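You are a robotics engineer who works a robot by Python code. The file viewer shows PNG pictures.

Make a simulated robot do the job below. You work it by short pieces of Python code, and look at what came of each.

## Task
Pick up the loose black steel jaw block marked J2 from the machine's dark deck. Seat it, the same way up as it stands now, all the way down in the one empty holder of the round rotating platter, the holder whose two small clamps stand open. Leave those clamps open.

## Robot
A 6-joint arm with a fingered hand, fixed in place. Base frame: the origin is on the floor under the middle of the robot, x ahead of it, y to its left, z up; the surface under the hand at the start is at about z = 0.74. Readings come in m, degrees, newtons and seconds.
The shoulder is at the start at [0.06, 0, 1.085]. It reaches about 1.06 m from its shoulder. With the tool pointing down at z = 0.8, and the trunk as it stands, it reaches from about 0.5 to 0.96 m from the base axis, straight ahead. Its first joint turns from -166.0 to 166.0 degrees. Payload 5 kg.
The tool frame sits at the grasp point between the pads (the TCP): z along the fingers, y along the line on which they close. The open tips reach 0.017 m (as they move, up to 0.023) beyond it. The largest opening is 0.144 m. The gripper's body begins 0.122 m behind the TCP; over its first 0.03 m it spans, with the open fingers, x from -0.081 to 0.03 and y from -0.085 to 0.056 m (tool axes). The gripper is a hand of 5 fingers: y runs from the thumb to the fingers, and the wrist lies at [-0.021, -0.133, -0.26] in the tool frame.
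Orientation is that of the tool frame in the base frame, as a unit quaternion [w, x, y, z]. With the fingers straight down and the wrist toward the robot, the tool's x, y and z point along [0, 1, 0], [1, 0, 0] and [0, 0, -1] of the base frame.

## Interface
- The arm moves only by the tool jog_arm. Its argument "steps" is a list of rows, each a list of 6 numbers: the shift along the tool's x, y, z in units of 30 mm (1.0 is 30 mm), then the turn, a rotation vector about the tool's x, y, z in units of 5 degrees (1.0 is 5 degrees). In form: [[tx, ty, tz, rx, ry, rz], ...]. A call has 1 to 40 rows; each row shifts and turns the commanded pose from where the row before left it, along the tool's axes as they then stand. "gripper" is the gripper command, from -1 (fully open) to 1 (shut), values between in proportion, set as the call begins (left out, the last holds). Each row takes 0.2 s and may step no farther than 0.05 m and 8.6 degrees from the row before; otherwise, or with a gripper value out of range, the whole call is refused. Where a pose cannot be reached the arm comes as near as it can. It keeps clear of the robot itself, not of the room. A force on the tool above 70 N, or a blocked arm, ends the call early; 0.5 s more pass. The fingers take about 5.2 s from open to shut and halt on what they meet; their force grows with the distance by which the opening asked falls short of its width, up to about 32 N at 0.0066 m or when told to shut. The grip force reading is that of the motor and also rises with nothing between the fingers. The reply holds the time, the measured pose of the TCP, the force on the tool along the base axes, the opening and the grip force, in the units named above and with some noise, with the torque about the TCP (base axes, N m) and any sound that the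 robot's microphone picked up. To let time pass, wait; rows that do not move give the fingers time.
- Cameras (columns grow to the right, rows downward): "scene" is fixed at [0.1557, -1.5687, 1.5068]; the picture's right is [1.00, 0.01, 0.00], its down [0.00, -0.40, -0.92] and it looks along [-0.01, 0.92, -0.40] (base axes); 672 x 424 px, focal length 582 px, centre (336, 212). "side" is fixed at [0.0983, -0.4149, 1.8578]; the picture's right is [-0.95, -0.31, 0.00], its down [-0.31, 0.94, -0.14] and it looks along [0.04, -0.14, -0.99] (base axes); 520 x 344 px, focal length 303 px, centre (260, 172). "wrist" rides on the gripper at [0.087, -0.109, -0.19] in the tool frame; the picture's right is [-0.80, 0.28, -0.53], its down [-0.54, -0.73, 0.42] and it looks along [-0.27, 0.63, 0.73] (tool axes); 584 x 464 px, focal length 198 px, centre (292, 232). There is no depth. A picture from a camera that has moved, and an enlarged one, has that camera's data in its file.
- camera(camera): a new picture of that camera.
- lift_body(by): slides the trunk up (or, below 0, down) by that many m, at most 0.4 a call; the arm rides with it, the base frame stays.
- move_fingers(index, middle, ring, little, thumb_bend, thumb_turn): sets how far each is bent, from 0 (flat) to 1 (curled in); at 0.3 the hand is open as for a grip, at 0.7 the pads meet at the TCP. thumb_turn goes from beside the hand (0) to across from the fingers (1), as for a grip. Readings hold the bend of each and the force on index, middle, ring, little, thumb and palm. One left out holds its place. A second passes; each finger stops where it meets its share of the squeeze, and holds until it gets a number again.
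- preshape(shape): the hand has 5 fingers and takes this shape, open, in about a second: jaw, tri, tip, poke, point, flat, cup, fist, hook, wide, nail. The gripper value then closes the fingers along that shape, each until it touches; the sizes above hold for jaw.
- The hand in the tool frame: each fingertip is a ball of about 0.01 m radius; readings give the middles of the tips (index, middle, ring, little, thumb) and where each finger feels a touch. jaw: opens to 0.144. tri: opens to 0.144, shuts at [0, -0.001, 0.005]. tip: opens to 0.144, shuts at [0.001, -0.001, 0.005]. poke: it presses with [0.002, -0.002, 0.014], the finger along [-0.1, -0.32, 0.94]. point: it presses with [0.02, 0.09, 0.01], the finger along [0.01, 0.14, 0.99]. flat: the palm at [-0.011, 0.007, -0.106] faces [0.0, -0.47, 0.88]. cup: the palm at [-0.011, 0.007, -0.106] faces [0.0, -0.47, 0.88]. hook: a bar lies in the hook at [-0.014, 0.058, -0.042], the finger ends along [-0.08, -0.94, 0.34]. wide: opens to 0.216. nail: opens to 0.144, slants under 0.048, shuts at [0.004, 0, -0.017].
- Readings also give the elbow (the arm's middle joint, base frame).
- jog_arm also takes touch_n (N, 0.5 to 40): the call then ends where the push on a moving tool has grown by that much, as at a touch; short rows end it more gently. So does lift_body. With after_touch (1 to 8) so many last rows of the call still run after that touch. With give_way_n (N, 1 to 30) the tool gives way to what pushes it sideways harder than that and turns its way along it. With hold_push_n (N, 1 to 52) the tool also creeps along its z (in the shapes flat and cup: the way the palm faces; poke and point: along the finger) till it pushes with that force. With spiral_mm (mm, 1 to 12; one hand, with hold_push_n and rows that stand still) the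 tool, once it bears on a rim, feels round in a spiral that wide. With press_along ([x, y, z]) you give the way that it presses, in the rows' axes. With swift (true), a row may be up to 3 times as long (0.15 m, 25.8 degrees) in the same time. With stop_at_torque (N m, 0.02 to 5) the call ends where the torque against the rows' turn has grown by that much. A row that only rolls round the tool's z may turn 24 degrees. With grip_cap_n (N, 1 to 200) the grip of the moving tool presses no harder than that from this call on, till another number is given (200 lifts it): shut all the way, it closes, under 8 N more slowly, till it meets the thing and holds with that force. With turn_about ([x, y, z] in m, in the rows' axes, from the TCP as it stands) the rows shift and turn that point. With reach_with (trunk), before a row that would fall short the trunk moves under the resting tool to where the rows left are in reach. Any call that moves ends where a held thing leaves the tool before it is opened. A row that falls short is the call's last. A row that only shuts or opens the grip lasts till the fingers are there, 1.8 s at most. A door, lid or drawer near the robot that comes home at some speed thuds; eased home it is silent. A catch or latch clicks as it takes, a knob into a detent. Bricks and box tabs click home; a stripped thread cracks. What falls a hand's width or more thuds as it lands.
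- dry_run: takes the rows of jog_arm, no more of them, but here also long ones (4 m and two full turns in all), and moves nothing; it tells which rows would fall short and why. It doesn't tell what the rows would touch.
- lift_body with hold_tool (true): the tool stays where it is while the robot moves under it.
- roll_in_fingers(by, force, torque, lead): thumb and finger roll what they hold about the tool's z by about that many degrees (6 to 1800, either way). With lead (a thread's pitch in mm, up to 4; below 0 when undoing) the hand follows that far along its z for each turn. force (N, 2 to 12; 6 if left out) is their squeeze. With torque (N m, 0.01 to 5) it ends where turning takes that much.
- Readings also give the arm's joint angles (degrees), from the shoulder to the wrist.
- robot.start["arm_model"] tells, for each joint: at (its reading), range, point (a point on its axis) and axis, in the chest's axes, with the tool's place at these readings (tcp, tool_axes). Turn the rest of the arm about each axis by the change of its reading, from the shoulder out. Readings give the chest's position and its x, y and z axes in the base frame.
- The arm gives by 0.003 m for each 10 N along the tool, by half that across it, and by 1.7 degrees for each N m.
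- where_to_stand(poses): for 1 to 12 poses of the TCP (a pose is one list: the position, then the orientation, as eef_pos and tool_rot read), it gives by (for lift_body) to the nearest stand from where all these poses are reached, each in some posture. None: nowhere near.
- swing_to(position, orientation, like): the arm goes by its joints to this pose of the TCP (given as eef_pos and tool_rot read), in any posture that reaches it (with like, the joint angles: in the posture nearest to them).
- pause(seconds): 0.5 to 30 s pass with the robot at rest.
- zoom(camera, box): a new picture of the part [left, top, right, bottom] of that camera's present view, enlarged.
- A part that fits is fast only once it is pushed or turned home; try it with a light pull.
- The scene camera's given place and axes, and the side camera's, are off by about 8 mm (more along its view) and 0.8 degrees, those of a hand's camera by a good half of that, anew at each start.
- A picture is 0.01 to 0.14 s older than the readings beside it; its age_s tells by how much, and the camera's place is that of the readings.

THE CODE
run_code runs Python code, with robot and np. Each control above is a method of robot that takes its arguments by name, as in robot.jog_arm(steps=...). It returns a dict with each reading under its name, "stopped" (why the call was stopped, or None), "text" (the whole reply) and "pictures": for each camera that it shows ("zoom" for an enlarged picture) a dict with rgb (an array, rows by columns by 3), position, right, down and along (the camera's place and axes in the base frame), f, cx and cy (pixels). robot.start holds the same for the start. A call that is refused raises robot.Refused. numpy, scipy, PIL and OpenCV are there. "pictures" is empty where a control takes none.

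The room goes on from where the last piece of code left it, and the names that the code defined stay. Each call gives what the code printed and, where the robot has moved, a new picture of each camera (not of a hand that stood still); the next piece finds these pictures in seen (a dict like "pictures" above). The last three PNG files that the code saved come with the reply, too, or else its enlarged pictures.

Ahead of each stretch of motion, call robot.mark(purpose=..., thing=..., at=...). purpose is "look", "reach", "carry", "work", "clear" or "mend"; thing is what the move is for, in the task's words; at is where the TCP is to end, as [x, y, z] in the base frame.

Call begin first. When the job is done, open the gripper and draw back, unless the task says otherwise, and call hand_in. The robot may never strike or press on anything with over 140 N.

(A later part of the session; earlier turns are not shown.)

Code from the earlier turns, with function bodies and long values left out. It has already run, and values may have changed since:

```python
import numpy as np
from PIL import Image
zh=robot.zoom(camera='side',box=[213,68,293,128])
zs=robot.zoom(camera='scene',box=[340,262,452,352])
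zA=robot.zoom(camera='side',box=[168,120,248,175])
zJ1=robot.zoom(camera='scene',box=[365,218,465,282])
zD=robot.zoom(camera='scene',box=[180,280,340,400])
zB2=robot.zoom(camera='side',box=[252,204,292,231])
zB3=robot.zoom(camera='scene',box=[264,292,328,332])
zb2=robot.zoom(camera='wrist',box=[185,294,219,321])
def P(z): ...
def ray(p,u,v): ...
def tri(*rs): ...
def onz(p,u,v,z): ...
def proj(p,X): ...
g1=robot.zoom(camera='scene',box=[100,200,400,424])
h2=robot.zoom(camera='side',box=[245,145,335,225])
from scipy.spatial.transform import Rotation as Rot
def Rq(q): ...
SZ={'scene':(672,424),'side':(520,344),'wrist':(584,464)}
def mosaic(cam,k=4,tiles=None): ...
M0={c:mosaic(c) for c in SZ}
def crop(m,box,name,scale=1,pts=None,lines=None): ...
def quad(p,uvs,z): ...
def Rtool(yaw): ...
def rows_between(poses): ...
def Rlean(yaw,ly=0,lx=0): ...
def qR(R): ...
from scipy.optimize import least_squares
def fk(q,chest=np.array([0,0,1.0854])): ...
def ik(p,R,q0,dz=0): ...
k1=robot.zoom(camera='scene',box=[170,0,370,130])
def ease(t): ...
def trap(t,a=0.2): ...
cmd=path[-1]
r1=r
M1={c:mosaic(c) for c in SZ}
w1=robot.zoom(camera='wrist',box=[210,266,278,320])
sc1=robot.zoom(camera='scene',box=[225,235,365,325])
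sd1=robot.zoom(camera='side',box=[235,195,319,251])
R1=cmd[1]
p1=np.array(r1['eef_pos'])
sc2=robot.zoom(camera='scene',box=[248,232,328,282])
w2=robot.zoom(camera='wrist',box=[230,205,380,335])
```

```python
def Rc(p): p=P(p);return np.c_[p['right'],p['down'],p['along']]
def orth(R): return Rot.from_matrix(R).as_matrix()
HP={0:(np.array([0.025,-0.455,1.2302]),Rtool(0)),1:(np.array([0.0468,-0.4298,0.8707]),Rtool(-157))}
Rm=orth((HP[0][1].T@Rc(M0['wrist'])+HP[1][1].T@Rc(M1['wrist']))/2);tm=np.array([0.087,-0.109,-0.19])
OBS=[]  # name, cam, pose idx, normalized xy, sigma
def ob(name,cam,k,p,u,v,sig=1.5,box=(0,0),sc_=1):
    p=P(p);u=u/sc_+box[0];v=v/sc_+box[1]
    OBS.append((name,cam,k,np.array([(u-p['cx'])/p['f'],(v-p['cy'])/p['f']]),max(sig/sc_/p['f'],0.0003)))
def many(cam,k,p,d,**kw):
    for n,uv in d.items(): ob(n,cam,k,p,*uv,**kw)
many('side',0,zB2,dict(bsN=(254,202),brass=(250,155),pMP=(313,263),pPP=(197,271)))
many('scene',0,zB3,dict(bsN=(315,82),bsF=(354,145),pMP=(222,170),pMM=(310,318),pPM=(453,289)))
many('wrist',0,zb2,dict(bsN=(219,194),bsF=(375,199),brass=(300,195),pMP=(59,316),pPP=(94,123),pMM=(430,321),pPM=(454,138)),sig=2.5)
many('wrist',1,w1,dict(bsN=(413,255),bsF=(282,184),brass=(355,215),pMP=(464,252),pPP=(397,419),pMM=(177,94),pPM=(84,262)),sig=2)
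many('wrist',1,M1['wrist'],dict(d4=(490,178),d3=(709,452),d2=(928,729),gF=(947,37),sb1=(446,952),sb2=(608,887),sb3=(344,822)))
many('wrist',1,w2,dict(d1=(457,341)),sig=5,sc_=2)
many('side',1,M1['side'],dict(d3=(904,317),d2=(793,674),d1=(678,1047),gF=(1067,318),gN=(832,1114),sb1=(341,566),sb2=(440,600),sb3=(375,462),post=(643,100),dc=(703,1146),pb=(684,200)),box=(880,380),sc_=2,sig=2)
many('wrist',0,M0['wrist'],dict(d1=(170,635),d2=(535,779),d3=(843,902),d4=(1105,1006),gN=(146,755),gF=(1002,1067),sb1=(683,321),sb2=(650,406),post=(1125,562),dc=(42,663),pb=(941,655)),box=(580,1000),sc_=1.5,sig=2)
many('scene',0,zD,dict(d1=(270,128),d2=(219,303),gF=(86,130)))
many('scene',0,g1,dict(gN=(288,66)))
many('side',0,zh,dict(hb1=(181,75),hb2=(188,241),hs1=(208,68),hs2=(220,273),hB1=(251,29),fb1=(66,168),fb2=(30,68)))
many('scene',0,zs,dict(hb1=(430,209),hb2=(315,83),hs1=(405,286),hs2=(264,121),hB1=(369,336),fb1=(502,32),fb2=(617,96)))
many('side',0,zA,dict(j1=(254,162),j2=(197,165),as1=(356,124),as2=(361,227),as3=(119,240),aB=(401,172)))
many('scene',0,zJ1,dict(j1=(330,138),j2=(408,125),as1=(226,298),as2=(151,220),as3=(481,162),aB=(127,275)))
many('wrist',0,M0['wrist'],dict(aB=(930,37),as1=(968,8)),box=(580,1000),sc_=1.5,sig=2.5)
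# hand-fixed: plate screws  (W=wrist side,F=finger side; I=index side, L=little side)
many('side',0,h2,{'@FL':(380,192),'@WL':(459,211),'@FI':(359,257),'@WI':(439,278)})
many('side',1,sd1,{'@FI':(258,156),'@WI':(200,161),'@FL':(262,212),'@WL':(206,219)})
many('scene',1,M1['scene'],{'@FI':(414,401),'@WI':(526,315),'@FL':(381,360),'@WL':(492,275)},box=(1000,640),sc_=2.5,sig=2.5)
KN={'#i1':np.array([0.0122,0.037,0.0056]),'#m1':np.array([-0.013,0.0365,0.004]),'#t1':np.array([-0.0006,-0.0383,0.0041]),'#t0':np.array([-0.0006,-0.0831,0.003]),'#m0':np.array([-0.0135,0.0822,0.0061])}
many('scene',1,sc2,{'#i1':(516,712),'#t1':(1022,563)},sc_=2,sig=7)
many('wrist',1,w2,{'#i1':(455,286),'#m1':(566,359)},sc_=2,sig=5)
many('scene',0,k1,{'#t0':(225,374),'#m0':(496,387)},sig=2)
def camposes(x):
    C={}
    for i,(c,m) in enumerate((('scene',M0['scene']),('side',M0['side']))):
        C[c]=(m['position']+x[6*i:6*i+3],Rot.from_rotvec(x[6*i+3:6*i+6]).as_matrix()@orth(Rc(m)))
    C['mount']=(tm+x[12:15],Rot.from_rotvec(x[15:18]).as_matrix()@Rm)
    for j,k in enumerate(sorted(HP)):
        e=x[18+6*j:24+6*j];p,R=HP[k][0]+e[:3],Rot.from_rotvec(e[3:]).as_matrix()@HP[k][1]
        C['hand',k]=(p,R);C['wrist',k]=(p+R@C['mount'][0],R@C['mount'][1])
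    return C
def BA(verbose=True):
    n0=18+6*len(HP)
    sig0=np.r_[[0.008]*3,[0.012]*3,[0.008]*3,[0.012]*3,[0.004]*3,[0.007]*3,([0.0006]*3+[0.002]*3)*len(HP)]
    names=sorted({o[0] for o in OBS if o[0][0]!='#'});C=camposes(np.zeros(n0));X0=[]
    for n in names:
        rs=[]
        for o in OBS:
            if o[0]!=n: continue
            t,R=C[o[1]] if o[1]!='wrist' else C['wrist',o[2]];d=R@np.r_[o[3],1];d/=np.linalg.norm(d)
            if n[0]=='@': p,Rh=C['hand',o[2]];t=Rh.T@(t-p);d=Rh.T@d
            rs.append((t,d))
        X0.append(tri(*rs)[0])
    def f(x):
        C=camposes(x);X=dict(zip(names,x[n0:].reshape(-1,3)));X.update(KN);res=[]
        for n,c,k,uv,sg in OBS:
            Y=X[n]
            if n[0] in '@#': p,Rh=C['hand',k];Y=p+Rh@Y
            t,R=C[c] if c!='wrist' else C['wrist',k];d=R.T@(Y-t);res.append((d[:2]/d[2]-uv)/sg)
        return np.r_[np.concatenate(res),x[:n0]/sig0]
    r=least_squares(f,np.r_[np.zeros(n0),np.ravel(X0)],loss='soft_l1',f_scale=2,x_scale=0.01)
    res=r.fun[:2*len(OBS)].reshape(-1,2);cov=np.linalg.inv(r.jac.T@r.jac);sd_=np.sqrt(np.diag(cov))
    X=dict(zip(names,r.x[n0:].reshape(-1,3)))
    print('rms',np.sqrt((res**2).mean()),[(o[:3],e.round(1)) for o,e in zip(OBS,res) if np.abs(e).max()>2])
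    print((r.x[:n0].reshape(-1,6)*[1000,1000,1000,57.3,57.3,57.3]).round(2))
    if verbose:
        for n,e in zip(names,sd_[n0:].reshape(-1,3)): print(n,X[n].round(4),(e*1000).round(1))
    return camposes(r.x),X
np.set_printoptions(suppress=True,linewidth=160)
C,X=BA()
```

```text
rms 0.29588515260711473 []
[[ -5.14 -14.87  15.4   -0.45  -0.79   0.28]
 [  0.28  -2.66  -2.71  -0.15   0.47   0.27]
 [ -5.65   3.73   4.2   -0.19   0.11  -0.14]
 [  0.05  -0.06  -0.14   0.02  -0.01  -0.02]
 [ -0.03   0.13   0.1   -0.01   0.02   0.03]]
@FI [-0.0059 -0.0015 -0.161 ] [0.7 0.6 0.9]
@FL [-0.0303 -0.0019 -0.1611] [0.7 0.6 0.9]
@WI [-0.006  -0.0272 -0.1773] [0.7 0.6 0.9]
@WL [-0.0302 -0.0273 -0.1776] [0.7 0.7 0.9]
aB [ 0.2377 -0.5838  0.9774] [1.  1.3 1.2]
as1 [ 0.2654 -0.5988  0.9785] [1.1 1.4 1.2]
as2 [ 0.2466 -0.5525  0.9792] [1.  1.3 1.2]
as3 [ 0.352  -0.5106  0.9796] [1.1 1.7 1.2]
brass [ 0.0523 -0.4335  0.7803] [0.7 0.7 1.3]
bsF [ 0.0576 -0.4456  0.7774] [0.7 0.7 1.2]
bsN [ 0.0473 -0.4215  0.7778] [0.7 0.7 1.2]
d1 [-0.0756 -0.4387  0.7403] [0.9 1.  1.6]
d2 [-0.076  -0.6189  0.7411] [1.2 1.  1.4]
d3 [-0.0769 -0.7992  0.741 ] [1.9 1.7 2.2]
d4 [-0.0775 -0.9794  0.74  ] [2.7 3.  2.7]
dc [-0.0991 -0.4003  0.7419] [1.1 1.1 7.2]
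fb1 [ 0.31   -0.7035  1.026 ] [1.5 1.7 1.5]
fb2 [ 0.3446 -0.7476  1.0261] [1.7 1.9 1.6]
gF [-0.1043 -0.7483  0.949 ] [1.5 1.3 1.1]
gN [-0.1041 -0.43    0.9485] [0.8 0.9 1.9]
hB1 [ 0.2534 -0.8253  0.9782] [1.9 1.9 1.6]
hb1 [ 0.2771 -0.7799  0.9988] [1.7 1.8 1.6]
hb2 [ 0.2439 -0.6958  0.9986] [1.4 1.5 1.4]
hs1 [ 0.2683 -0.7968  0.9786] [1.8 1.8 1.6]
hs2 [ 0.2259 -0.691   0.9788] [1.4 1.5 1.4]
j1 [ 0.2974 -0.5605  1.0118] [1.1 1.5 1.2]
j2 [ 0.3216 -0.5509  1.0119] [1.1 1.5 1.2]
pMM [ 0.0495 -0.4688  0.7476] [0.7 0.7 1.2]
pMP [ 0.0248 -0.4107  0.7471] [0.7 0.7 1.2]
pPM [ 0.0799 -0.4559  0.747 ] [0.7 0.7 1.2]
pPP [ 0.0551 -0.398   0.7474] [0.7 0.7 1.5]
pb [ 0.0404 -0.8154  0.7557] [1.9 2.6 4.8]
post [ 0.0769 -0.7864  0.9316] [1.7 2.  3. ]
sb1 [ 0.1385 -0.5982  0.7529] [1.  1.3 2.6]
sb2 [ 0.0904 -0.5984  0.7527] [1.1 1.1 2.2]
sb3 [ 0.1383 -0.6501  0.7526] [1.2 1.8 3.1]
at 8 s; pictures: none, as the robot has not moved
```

```python
def cal(p,cam,k=None):
    p=dict(P(p));t,R=C[cam] if cam!='wrist' else C['wrist',k]
    p.update(position=t,right=R[:,0],down=R[:,1],along=R[:,2]);return p
def boxl(c,yaw,w,l,z0,z1):
    a=np.radians(yaw);u=np.array([np.cos(a),np.sin(a),0]);v=np.array([-np.sin(a),np.cos(a),0])
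    q=[np.r_[c[:2],0]+u*i*w/2+v*j*l/2 for i,j in((1,1),(1,-1),(-1,-1),(-1,1))];Z=np.array([0,0,1.]);L=[]
    for i in range(4):
        L+=[(q[i]+Z*z0,q[i-1]+Z*z0),(q[i]+Z*z1,q[i-1]+Z*z1),(q[i]+Z*z0,q[i]+Z*z1)]
    return L
def show(m,L,name,scale=1.6,pts=None,box=None):
    crop(m,box or [0,0,m['rgb'].shape[1],m['rgb'].shape[0]],name,scale,lines=[(proj(m,a),proj(m,b)) for a,b in L],pts=None if pts is None else [proj(m,q) for q in pts])
bc=np.array([0.0523,-0.4335])
L=boxl(bc,23,0.033,0.063,0.739,0.7473)+boxl(bc,23,0.028,0.035,0.7473,0.776)
show(cal(w1,'wrist',1),L,'a.png')
czh,czs=cal(zh,'side'),cal(zs,'scene')
print('B frame',tri(ray(czh,305,162),ray(czs,207,217)),tri(ray(czh,292,101),ray(czs,266,271)),tri(ray(czh,199,90),ray(czs,405,255)))
print('spring',tri(ray(czh,184,162),ray(czs,368,170)))
print('wings',tri(ray(czh,277,42),ray(czs,307,212)),tri(ray(czh,224,45),ray(czs,385,200)),tri(ray(czh,290,243),ray(czs,178,60)),tri(ray(czh,234,245),ray(czs,249,49)))
zh2=robot.zoom(camera='side',box=[226,76,286,116])
zs2=robot.zoom(camera='scene',box=[354,274,430,322])
hc=np.array([0.2255,-0.7515])
L=boxl(hc,21.6,0.038,0.069,0.973,0.983)
show(cal(zh2,'side'),L,'b.png',2);show(cal(zs2,'scene'),L,'c.png',2)
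```

```text
B frame (array([ 0.202 , -0.7619,  0.9821]), [0.0003, 0.0003]) (array([ 0.2203, -0.7926,  0.9807]), [0.0005, 0.0005]) (array([ 0.269 , -0.7824,  0.9814]), [0.0005, 0.0005])
spring (array([ 0.2609, -0.7391,  0.9885]), [0.0007, 0.0007])
wings (array([ 0.2324, -0.8062,  1.0139]), [0.0002, 0.0002]) (array([ 0.2587, -0.7965,  1.0128]), [0.0006, 0.0006]) (array([ 0.1921, -0.7064,  1.0135]), [0.0002, 0.0002]) (array([ 0.2187, -0.6965,  1.013 ]), [0.0001, 0.0001])
at 8 s; pictures: a.png, b.png, c.png
```

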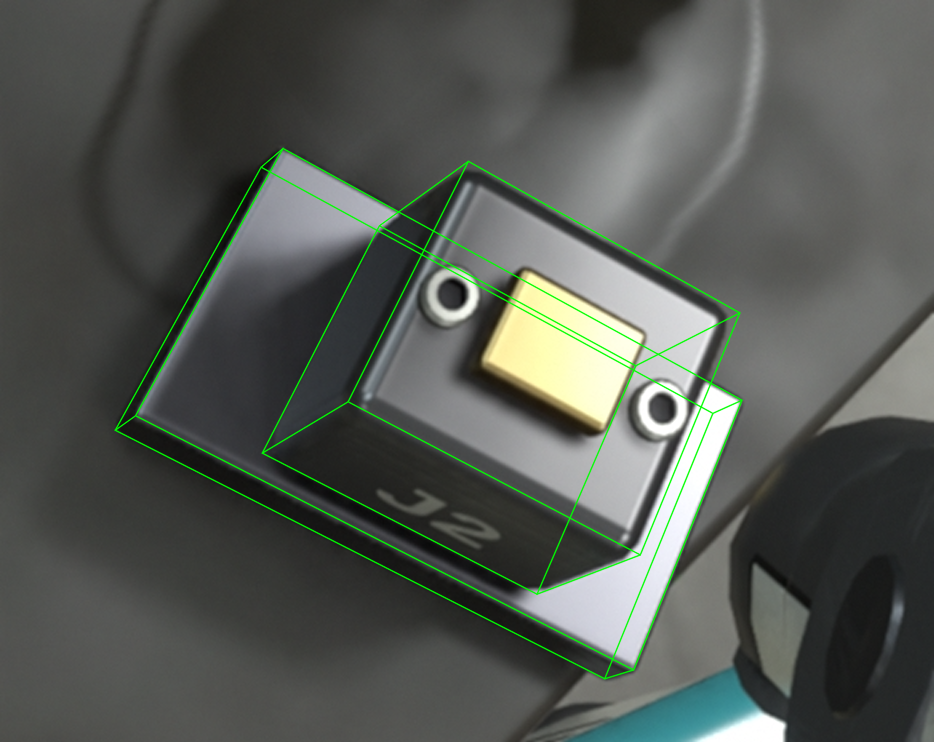

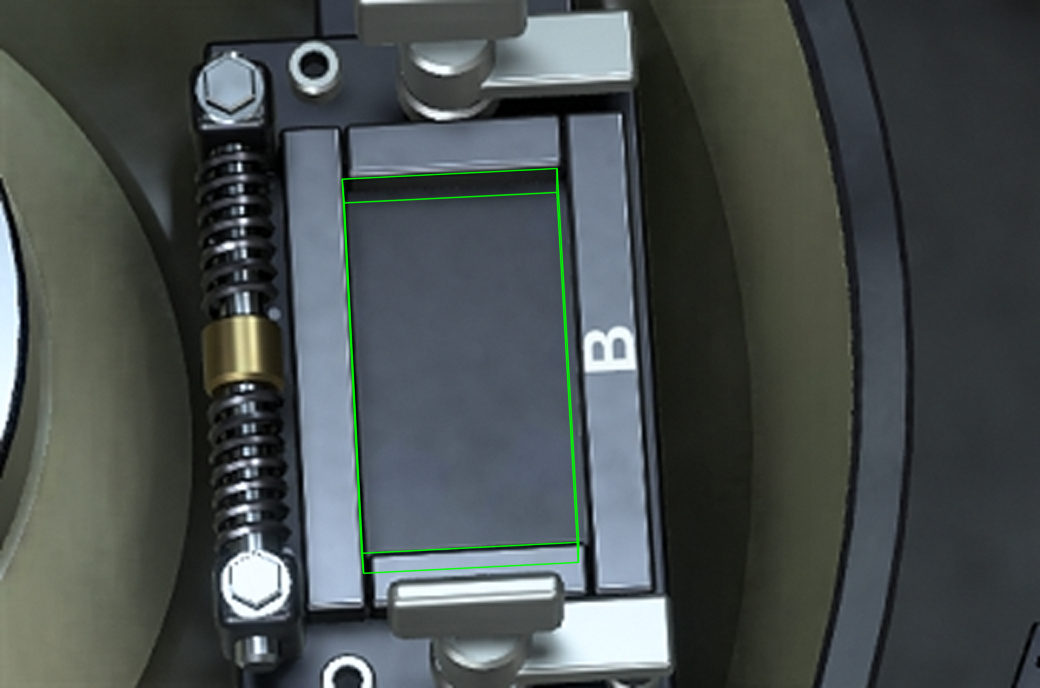

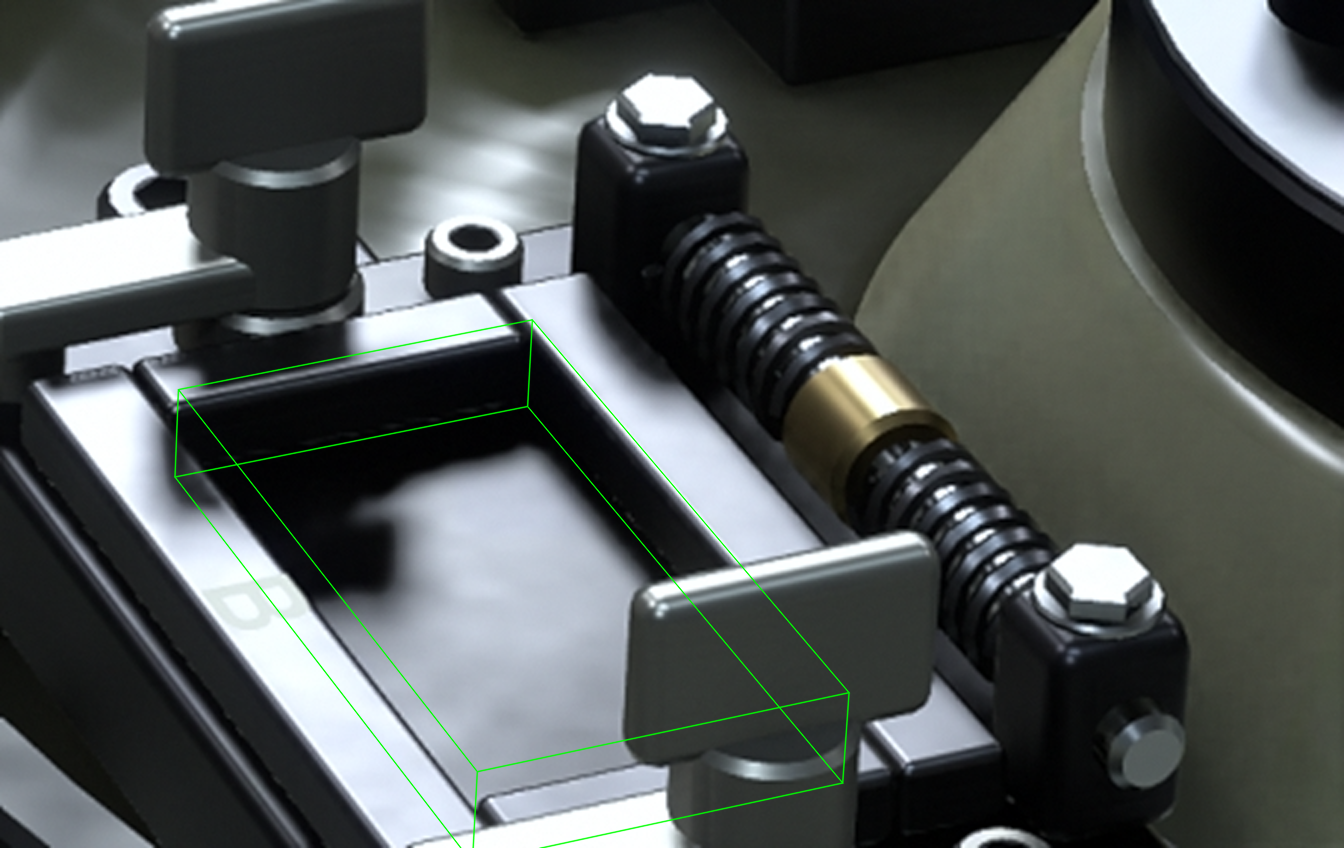

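```python
from scipy.spatial.transform import Slerp
def line(a,b,N,e=ease):
    sl=Slerp([0,1],Rot.from_matrix([a[1],b[1]]))
    return [(a[0]+(b[0]-a[0])*float(e(i/N)),sl(min(1,float(e(i/N)))).as_matrix()) for i in range(N+1)]
G=(np.array([0.0521,-0.4339,0.7710]),Rtool(-157))
robot.mark(purpose='reach',thing='jaw block J2',at=G[0].tolist())
r=robot.jog_arm(steps=rows_between(line(cmd,G,10)),gripper=0.4);cmd=G;r2=r
print(r['text'])
w3=robot.zoom(camera='wrist',box=[222,215,352,318])
sc3=robot.zoom(camera='scene',box=[248,272,344,332])
```

```text
time_s: 10.4
eef_pos: [0.0525, -0.434, 0.7721]
tool_rot: [0.0, 0.834, -0.552, -0.001]
force: [0.2, 0.1, 0.8]
wrist_torque: [-0.02, 0.02, 0.0]
opening: 0.0417
gripper_force: 0.1
shape: tri
bend: [0.58, 0.58, 0.95, 0.96, 0.59, 1.0]
finger forces: [0.0, 0.0, 0.0, 0.1, 0.0, 0.0]
fingertips: [[0.0116, 0.0319, 0.0057], [-0.0118, 0.0319, 0.0057], [-0.0346, -0.01, -0.0783], [-0.0523, -0.0109, -0.0881], [-0.0001, -0.0324, 0.0044]]
joint angles: [73.3, 23.7, 0.0, 132.9, -79.2, 47.3, 130.5]
elbow: [0.1115, -0.1683, 1.3912]
joints allow a turn about the tool's z of: [140.0, -50.0]
trunk travel left (down, up): [-0.494, 0.096]
chest position: [0.0, -0.0008, 1.0855]
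chest axes: [[1.0, 0.0, 0.0002], [0.0, 1.0, 0.0008], [-0.0002, -0.0008, 1.0]]
at 10 s; pictures: scene, wrist, side, 161_zoom.png, 162_zoom.png
```

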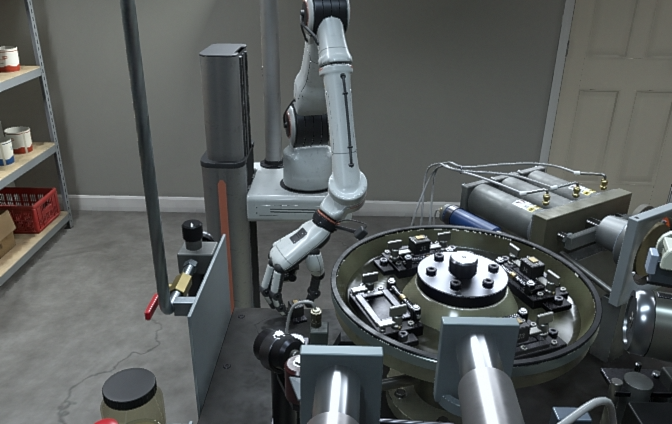

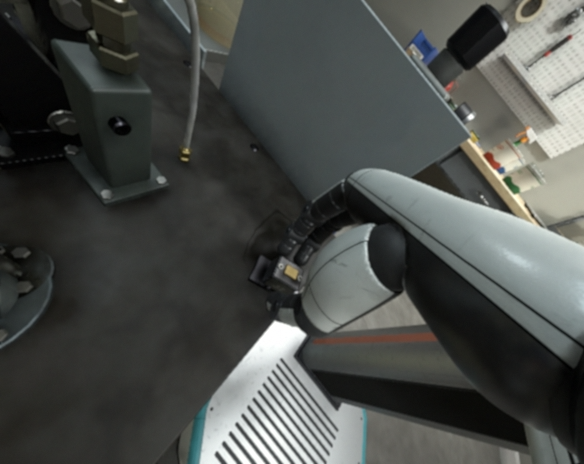

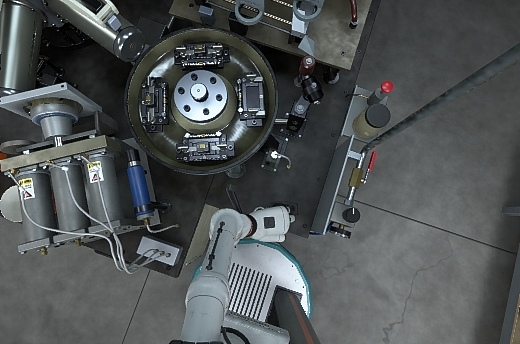

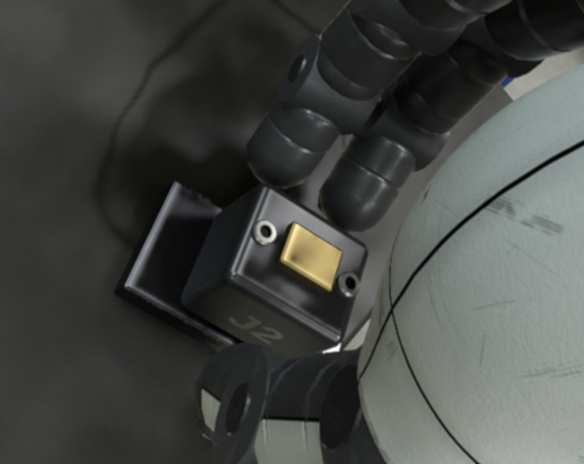

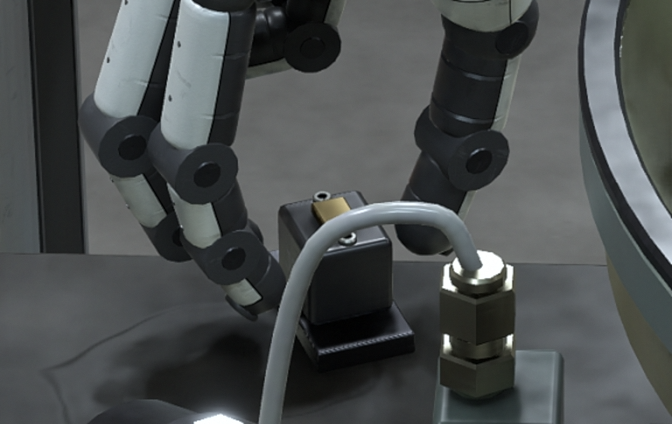

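```python
HP[2]=(np.array([0.0523,-0.434,0.7718]),Rtool(-157))
many('wrist',2,w3,dict(bsN=(349,284),bsF=(265,231),brass=(312,256),pMM=(176,181),pPM=(122,286)),sig=1.5)
M2={'wrist':mosaic('wrist',tiles=[(0,0),(1,0),(0,1),(1,1),(2,1),(3,1),(1,2),(2,2)])}
C,X=BA(False)
ph,Rh=C['hand',2]
for n in ('bsN','bsF','brass','pMM','pMP','pPM','pPP'): print(n,X[n].round(4),(Rh.T@(X[n]-ph)).round(4))
```

```text
rms 0.31608096924878576 []
[[ -5.3  -14.78  15.87  -0.48  -0.78   0.27]
 [  0.29  -2.56  -2.76  -0.17   0.47   0.26]
 [ -5.68   3.67   4.27  -0.19   0.1   -0.15]
 [  0.04  -0.09  -0.14   0.01  -0.01  -0.03]
 [ -0.03  -0.18   0.11  -0.04   0.02   0.01]
 [  0.01   0.36  -0.01   0.02  -0.     0.03]]
bsN [ 0.0473 -0.4218  0.7777] [-0.0129 -0.0001 -0.0059]
bsF [ 0.0575 -0.4459  0.7775] [ 0.0133  0.     -0.0057]
brass [ 0.0523 -0.4338  0.7798] [ 0.0001  0.0001 -0.0081]
pMM [ 0.0495 -0.4691  0.7477] [0.0315 0.0165 0.0241]
pMP [ 0.0248 -0.411   0.7471] [-0.0316  0.0165  0.0247]
pPM [ 0.0799 -0.4564  0.747 ] [ 0.0317 -0.0165  0.0247]
pPP [ 0.0551 -0.3983  0.7473] [-0.0314 -0.0164  0.0245]
at 10 s; pictures: 169_zoom.png, 170_zoom.png, 171_zoom.png
```

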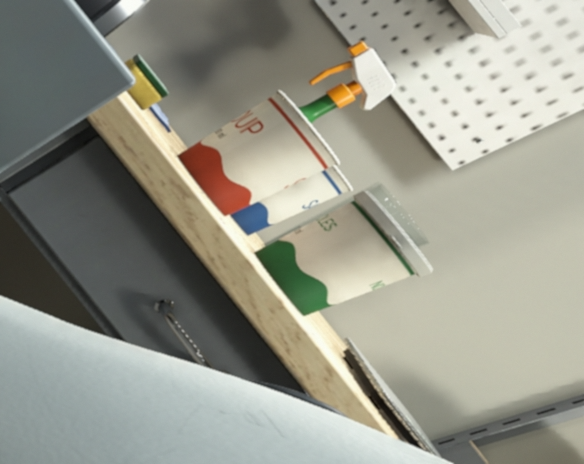

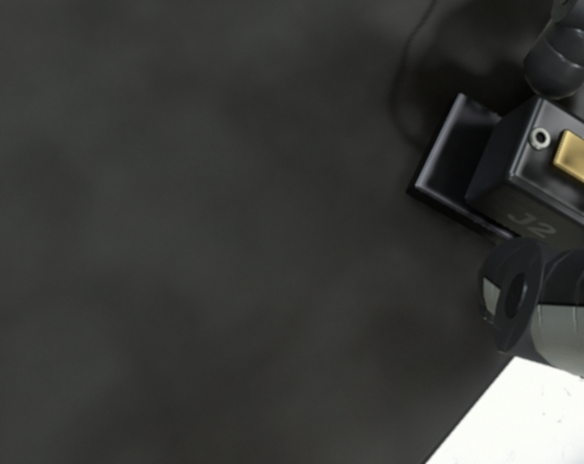

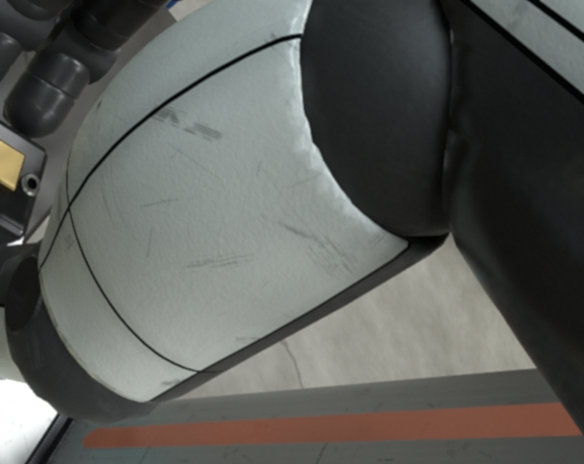

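```python
robot.mark(purpose='reach',thing='jaw block J2',at=G[0].tolist())
r=robot.jog_arm(steps=[[0]*6],gripper=1);r3=r
print(r['text'])
w4=robot.zoom(camera='wrist',box=[222,215,352,318])
sc4=robot.zoom(camera='scene',box=[248,272,344,332])
```

```text
time_s: 11.9
eef_pos: [0.0526, -0.4339, 0.7718]
tool_rot: [0.001, 0.834, -0.552, -0.001]
force: [-0.1, 0.4, -1.3]
mean force: [-0.51, 0.04, 0.11]
wrist_torque: [0.0, 0.02, -0.01]
opening: 0.0243
gripper_force: 32.1
shape: tri
bend: [0.63, 0.63, 0.99, 1.0, 0.63, 1.0]
finger forces: [15.6, 12.9, 0.0, 0.1, 28.7, 0.1]
fingertips: [[0.0127, 0.0216, 0.0063], [-0.0121, 0.0226, 0.0055], [-0.035, -0.0096, -0.0857], [-0.0504, -0.0102, -0.095], [-0.0005, -0.0231, 0.003]]
touch: [[0.0134, 0.0147, 0.0063], [-0.0126, 0.0155, 0.0055], -, -, [-0.0002, -0.0149, 0.0041]]
joint angles: [73.3, 23.7, 0.0, 132.9, -79.3, 47.3, 130.7]
elbow: [0.1121, -0.1718, 1.3939]
joints allow a turn about the tool's z of: [140.0, -50.0]
trunk travel left (down, up): [-0.494, 0.096]
chest position: [0.0, -0.0008, 1.0855]
chest axes: [[1.0, 0.0, 0.0002], [0.0, 1.0, 0.0009], [-0.0002, -0.0009, 1.0]]
at 12 s; pictures: scene, wrist, side, 173_zoom.png, 174_zoom.png
```

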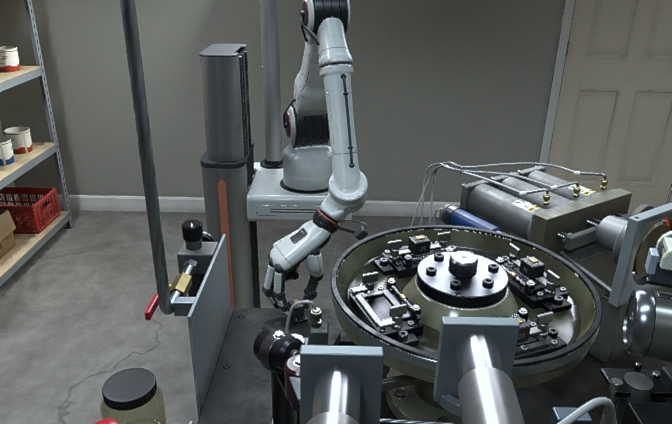

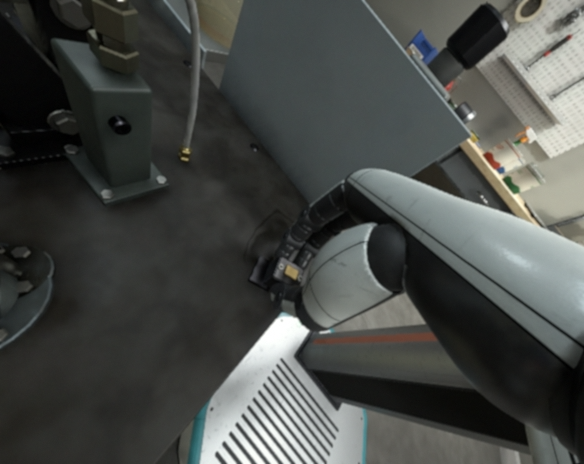

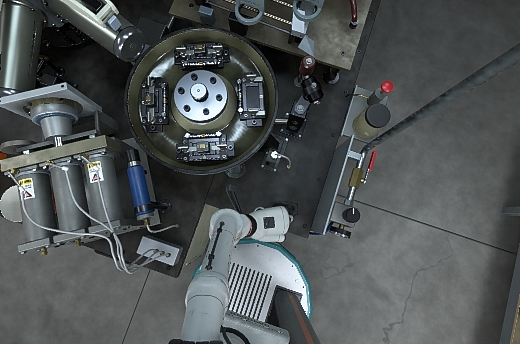

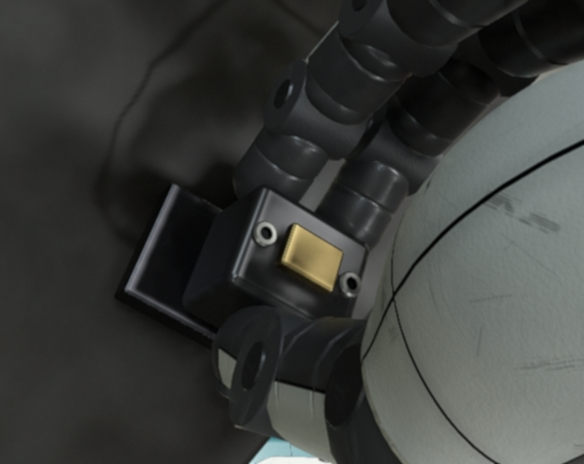

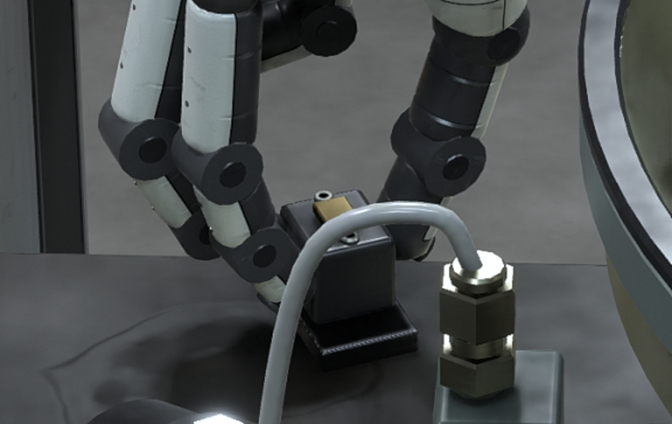

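```python
robot.mark(purpose='carry',thing='jaw block J2',at=[0.0521,-0.4339,0.857])
r=robot.lift_body(by=0.085);r4=r
print(r['text'])
w5=robot.zoom(camera='wrist',box=[222,215,352,318])
sc5=robot.zoom(camera='scene',box=[248,240,344,300])
```

```text
time_s: 13.5
eef_pos: [0.053, -0.4339, 0.8568]
tool_rot: [0.0, 0.834, -0.552, -0.001]
force: [0.5, -0.6, -3.5]
wrist_torque: [-0.01, 0.01, -0.01]
opening: 0.0244
gripper_force: 32.1
shape: tri
bend: [0.63, 0.63, 1.0, 1.0, 0.63, 1.0]
finger forces: [15.2, 12.8, 0.0, 0.0, 28.1, 0.0]
fingertips: [[0.0114, 0.0219, 0.006], [-0.0121, 0.0226, 0.0055], [-0.0347, -0.0061, -0.0931], [-0.053, -0.0069, -0.1003], [-0.0014, -0.0224, 0.0035]]
touch: [[0.0127, 0.0153, 0.0057], [-0.0133, 0.0163, 0.005], -, -, [0.0, -0.0145, 0.0036]]
joint angles: [73.4, 23.7, 0.0, 133.0, -79.3, 47.2, 130.6]
elbow: [0.11, -0.1702, 1.4764]
trunk travel left (down, up): [-0.579, 0.011]
chest position: [-0.0003, -0.0013, 1.1704]
chest axes: [[1.0, 0.0, 0.0002], [0.0, 1.0, 0.001], [-0.0002, -0.001, 1.0]]
at 13 s; pictures: scene, wrist, side, 177_zoom.png, 178_zoom.png
```

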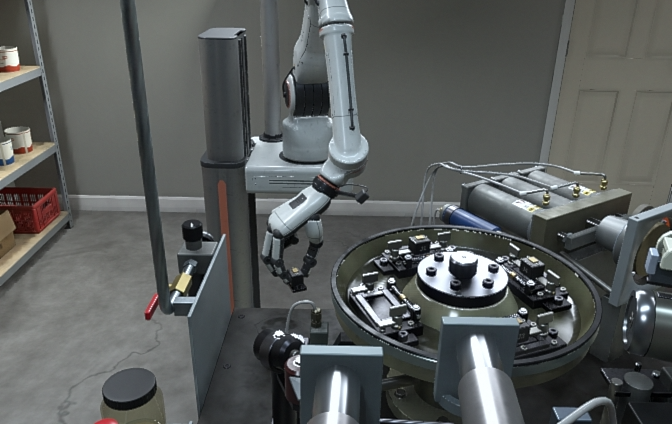

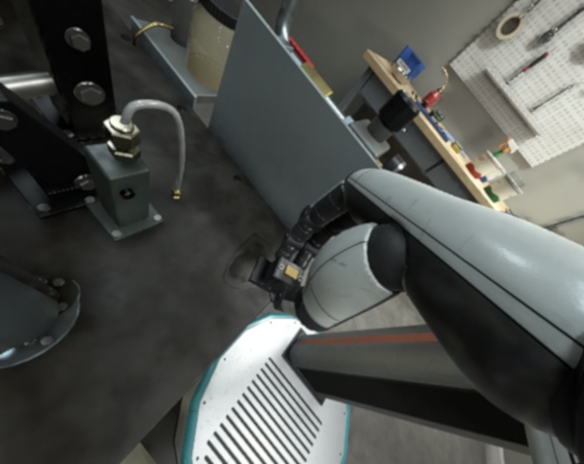

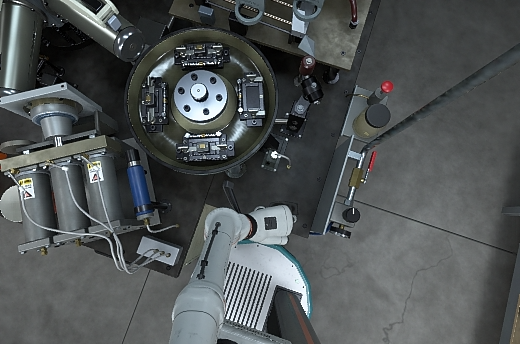

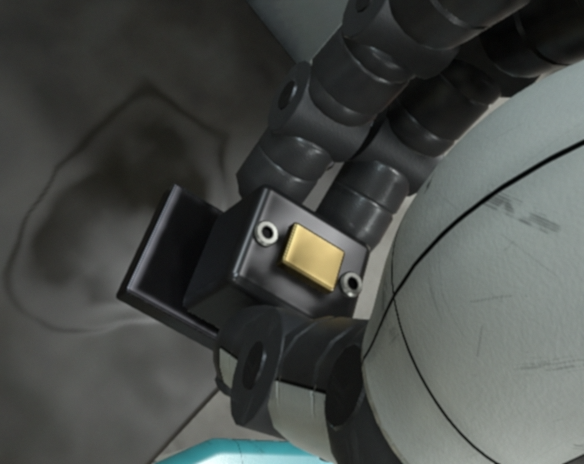

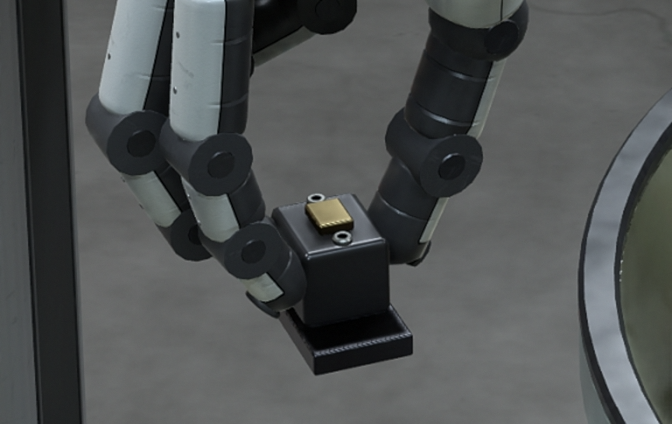

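```python
# block model in a frame like the tool's at the grasp (origin = TCP level 0.7718)
BM=dict(bsN=(-0.0131,0,-0.0058),bsF=(0.0131,0,-0.0058),brass=(0,0,-0.0081),pMM=(0.0315,0.0165,0.0245),pMP=(-0.0315,0.0165,0.0245),pPM=(0.0315,-0.0165,0.0245),pPP=(-0.0315,-0.0165,0.0245))
def fitblock(obs,hp):
    ph,Rh=hp
    def f(x):
        Rb=Rot.from_rotvec(x[3:6]).as_matrix();res=[]
        for cam,p,d in obs:
            p=P(p)
            for n,(u,v) in d.items():
                Y=x[:3]+Rb@np.array(BM[n])
                if cam=='wrist': t,R=C['mount']
                else: t,R=C[cam];Y=ph+x[6:9]+Rh@Y
                e=R.T@(Y-t);res+=[p['cx']+p['f']*e[0]/e[2]-u,p['cy']+p['f']*e[1]/e[2]-v]
        return np.r_[res,x[6:9]/0.0006]
    r=least_squares(f,np.zeros(9),x_scale=0.01)
    print('block in tool mm',(r.x[:3]*1000).round(1),'deg',np.degrees(r.x[3:6]).round(1),'hand err',(r.x[6:]*1000).round(1),'rms',r.fun.std().round(2))
    return r.x[:3],Rot.from_rotvec(r.x[3:6]).as_matrix()
tb,Rb=fitblock([('wrist',w5,dict(bsN=(351,284),bsF=(266,233),brass=(313,257),pMM=(176,185),pPM=(125,289))),('scene',sc5,dict(bsN=(316,197),bsF=(342,236),brass=(329,212),pMM=(314,351),pPM=(412,333)))],(np.array(r4['eef_pos']),Rtool(-157)))
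czh2,czs2=cal(zh2,'side'),cal(zs2,'scene')
print(tri(ray(czh2,309/2,611/2),ray(czs2,586/2,272/2)),tri(ray(czh2,282/2,130/2),ray(czs2,1002/2,745/2)),tri(ray(czh2,654/2,590/2),ray(czs2,28/2,382/2)))
Q=quad(czh2,np.array([(282,129),(625,112),(654,591),(308,611)])/2,0.981)
hc=Q.mean(0)
```

```text
block in tool mm [-0.7  0.3  0.7] deg [ 0.8 -0.   0. ] hand err [-0.7  0.4  0.6] rms 1.04
(array([ 0.2363, -0.7004,  0.9812]), [0.0003, 0.0003]) (array([ 0.2693, -0.7827,  0.9816]), [0.0002, 0.0002]) (array([ 0.1803, -0.7231,  0.9815]), [0.0002, 0.0002])
centre [ 0.2245 -0.753   0.981 ] len [0.0609 0.0887 0.0606 0.0891] ang [-158.3  111.6   22.   -68.2]
at 13 s; pictures: none, as the robot has not moved
```

```python
from scipy.interpolate import BSpline
cmd=(G[0]+np.array([0.0003,0,0.085]),G[1])
RH=Rtool(-158.3)@Rot.from_rotvec([np.radians(-0.8),0,0]).as_matrix()
foot=tb+Rb@np.array([0,0,0.0328])
Hp=np.array([0.2245,-0.7528,0.981+0.014])-RH@foot
def spl(ctrl,N):
    ctrl=np.array(ctrl);n=len(ctrl);k=3
    b=BSpline(np.r_[[0]*k,np.linspace(0,1,n-k+1),[1]*k],ctrl,k);u=np.linspace(0,1,1000);q=b(u)
    sl=np.r_[0,np.cumsum(np.linalg.norm(np.diff(q,axis=0),axis=1))]
    return [b(np.interp(float(ease(i/N))*sl[-1],sl,u)) for i in range(N+1)]
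a=cmd[0];hx=lambda f,z:np.r_[a[:2]+(Hp[:2]-a[:2])*f,z]
N=28
pts=spl([a,hx(0,0.96),hx(0.1,1.08),hx(0.6,1.095),hx(1,1.095),hx(1,1.06),Hp],N)
path=[(p,R) for p,(_,R) in zip(pts,line(cmd,(Hp,RH),N))]
print(np.round(pts,3));rows=rows_between(path)
d=robot.dry_run(steps=rows+[[0,0,0.03/0.03,0,0,0]]);print(d['text'])
if 'every row is in reach' in d['text']:
    robot.mark(purpose='carry',thing='jaw block J2',at=Hp.tolist())
    r=robot.jog_arm(steps=rows);cmd=path[-1];r5=r;print(r['text'])
    w6=robot.zoom(camera='wrist',box=[200,205,350,335])
    sc6=robot.zoom(camera='scene',box=[334,256,446,346])
    sd6=robot.zoom(camera='side',box=[213,62,293,122])
```

```text
[[ 0.052 -0.434  0.856]
 [ 0.052 -0.434  0.858]
 [ 0.052 -0.434  0.864]
 [ 0.052 -0.434  0.874]
 [ 0.053 -0.434  0.888]
 [ 0.053 -0.435  0.904]
 [ 0.054 -0.437  0.923]
 [ 0.055 -0.439  0.945]
 [ 0.057 -0.443  0.968]
 [ 0.061 -0.45   0.993]
 [ 0.066 -0.459  1.018]
 [ 0.074 -0.474  1.041]
 [ 0.085 -0.494  1.06 ]
 [ 0.097 -0.517  1.074]
 [ 0.111 -0.543  1.083]
 [ 0.126 -0.569  1.088]
 [ 0.14  -0.596  1.091]
 [ 0.154 -0.622  1.093]
 [ 0.167 -0.647  1.094]
 [ 0.18  -0.671  1.094]
 [ 0.193 -0.693  1.093]
 [ 0.204 -0.714  1.091]
 [ 0.214 -0.733  1.086]
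 [ 0.221 -0.747  1.075]
 [ 0.224 -0.752  1.06 ]
 [ 0.225 -0.753  1.047]
 [ 0.225 -0.753  1.037]
 [ 0.225 -0.753  1.031]
 [ 0.225 -0.753  1.029]]
every row is in reach
fingertips at the last pose, as now bent (base frame): [[0.209, -0.773, 0.994], [0.199, -0.75, 0.995], [0.219, -0.718, 1.092], [0.213, -0.701, 1.099], [0.245, -0.744, 0.996]]
time_s: 19.5
eef_pos: [0.2279, -0.7542, 1.0275]
tool_rot: [0.005, 0.829, -0.559, -0.004]
force: [-0.6, -0.7, -3.2]
wrist_torque: [0.01, 0.04, 0.03]
opening: 0.0243
gripper_force: 32.0
shape: tri
bend: [0.63, 0.63, 1.0, 1.0, 0.63, 1.0]
finger forces: [16.8, 12.5, 0.0, 0.1, 29.2, 0.0]
fingertips: [[0.0134, 0.0214, 0.0062], [-0.0134, 0.0214, 0.005], [-0.0347, -0.0061, -0.0931], [-0.053, -0.0069, -0.1003], [-0.0003, -0.0225, 0.0038]]
touch: [[0.0124, 0.0154, 0.0056], [-0.013, 0.0151, 0.0057], -, -, [0.0005, -0.0145, 0.0039]]
joint angles: [67.3, 60.3, 0.0, 38.1, -69.2, 101.0, 64.6]
elbow: [0.1854, -0.3004, 1.312]
joints allow a turn about the tool's z of: [0.0, -150.0]
trunk travel left (down, up): [-0.579, 0.011]
chest position: [-0.0001, -0.0031, 1.1702]
chest axes: [[1.0, 0.0, -0.0004], [0.0, 1.0, 0.002], [0.0004, -0.002, 1.0]]
at 19 s; pictures: scene, wrist, side, 182_zoom.png, 183_zoom.png, 184_zoom.png
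```

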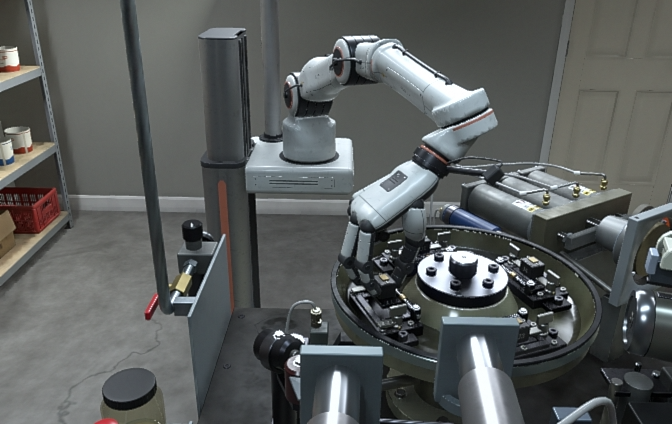

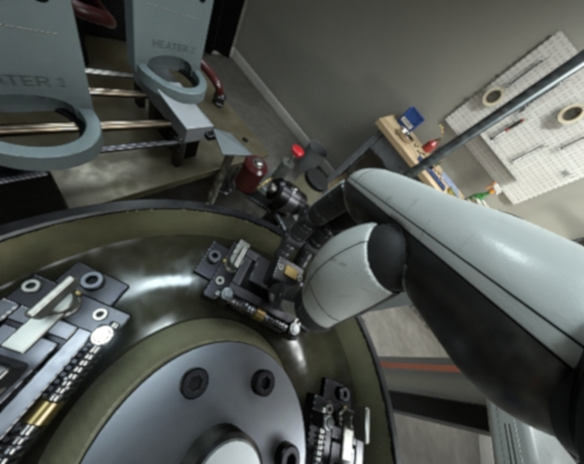

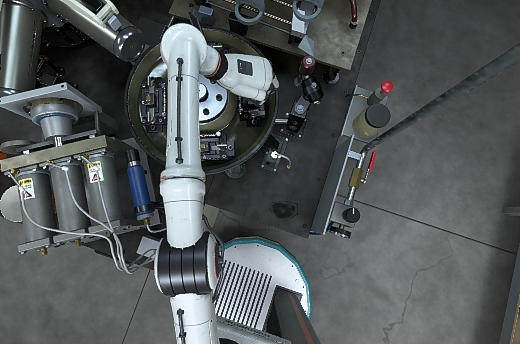

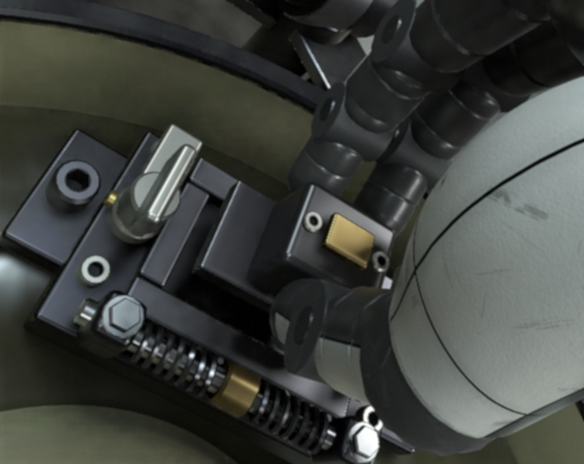

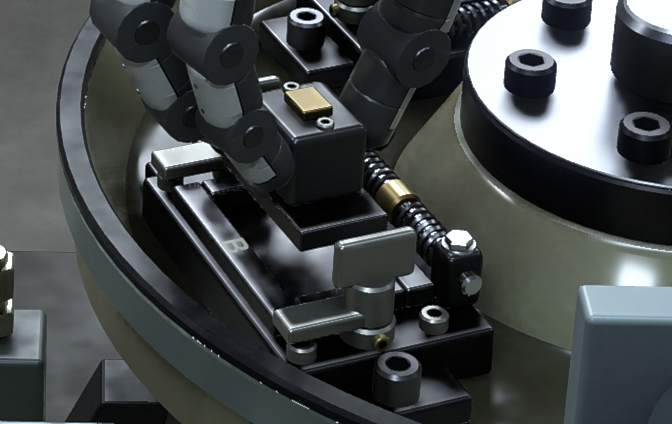

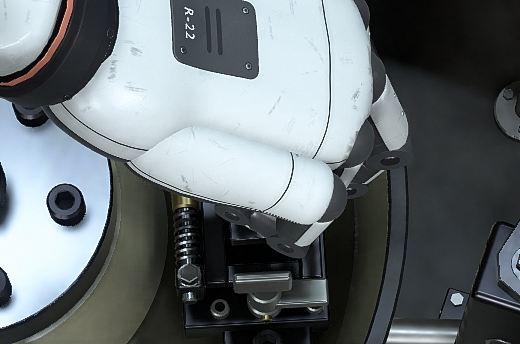

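```python
HP[3]=(np.array(r5['eef_pos']),Rq(r5['tool_rot']))
many('wrist',3,w6,dict(hB1=(76,179),hs1=(95,269),hb1=(121,314),hb2=(364,443)),sig=1.5)
many('wrist',3,seen['wrist'],dict(fb1=(263,383),fb2=(195,383)),sig=1)
many('side',3,sd6,{'@FI':(245,10),'@FL':(249,68),'@WL':(184,71),'@WI':(179,12)})
C,X=BA(False)
print(C['hand',3][0],Hp)
tb,Rb=fitblock([('wrist',w6,dict(bsN=(380,261),bsF=(313,221),brass=(350,240),pMM=(239,181),pPM=(199,263))),('scene',sc6,dict(bsN=(291,86),bsF=(325,122),brass=(308,100),pMM=(302,231),pPM=(387,215)))],C['hand',3])
czh2,czs2=cal(zh2,'side'),cal(zs2,'scene')
print(tri(ray(czh2,309/2,611/2),ray(czs2,586/2,272/2)),tri(ray(czh2,282/2,130/2),ray(czs2,1002/2,745/2)),tri(ray(czh2,654/2,590/2),ray(czs2,28/2,382/2)),X['j1'],X['bsN'])
Q=quad(czh2,np.array([(282,129),(625,112),(654,591),(308,611)])/2,0.981);hc=Q.mean(0)
ph,Rh=C['hand',3];RB=Rh@Rb;foot=tb+Rb@np.array([0,0,0.0328]);fw=ph+Rh@foot
print('foot',fw.round(4),'rot err (base axes, deg)',np.degrees(Rot.from_matrix(RB@Rtool(-158.3).T).as_rotvec()).round(1))
L=boxl(hc,21.7,0.038,0.068,0.981,0.981)+boxl(fw,21.7,0.033,0.063,0.981,fw[2])
show(cal(w6,'wrist',3),L,'a.png',2);show(cal(sc6,'scene'),L,'b.png',2)
print(P(w6)['position'],seen['wrist']['position'],HP[3][0]+HP[3][1]@tm)
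```

```text
rms 0.7414237890332702 [(('@FI', 'side', 3), array([0.4, 3.1])), (('@WL', 'side', 3), array([-0.6, -6.6])), (('@WI', 'side', 3), array([ 0.3, -5. ]))]
[[  4.1  -20.99  13.19  -0.26  -0.65   0.65]
 [  1.46  -3.04   0.62  -0.11   0.55   0.64]
 [ -6.43   3.43   3.45  -0.08   0.09  -0.54]
 [  0.27   0.01   0.03   0.04  -0.    -0.07]
 [ -0.05  -0.5   -0.     0.07   0.07   0.01]
 [  0.32   0.32  -0.27   0.02  -0.     0.03]
 [ -0.62   0.23   0.18  -0.07  -0.03   0.07]]
[ 0.22728116 -0.75396552  1.027678  ] [ 0.22501505 -0.75331712  1.02851   ]
block in tool mm [ 0.2 -0.4 -0.4] deg [ 0.3  1.  -0.9] hand err [ 0.5 -0.2 -0.3] rms 0.77
(array([ 0.2389, -0.7005,  0.9794]), [0.0003, 0.0003]) (array([ 0.2725, -0.7831,  0.9796]), [0.0001, 0.0001]) (array([ 0.1827, -0.7237,  0.9798]), [0.0003, 0.0003]) [ 0.29925985 -0.559663    1.01050885] [ 0.04674712 -0.42154273  0.77688813]
centre [ 0.2272 -0.7528  0.981 ] len [0.0611 0.089  0.0608 0.0894] ang [-158.   112.    22.4  -67.9]
foot [ 0.2277 -0.7546  0.9952] rot err (base axes, deg) [-1.1  0.   1.3]
[ 0.361  -0.7949  1.2181] [ 0.361  -0.7949  1.2181] [ 0.36387855 -0.79327298  1.21600235]
at 19 s; pictures: a.png, b.png
```

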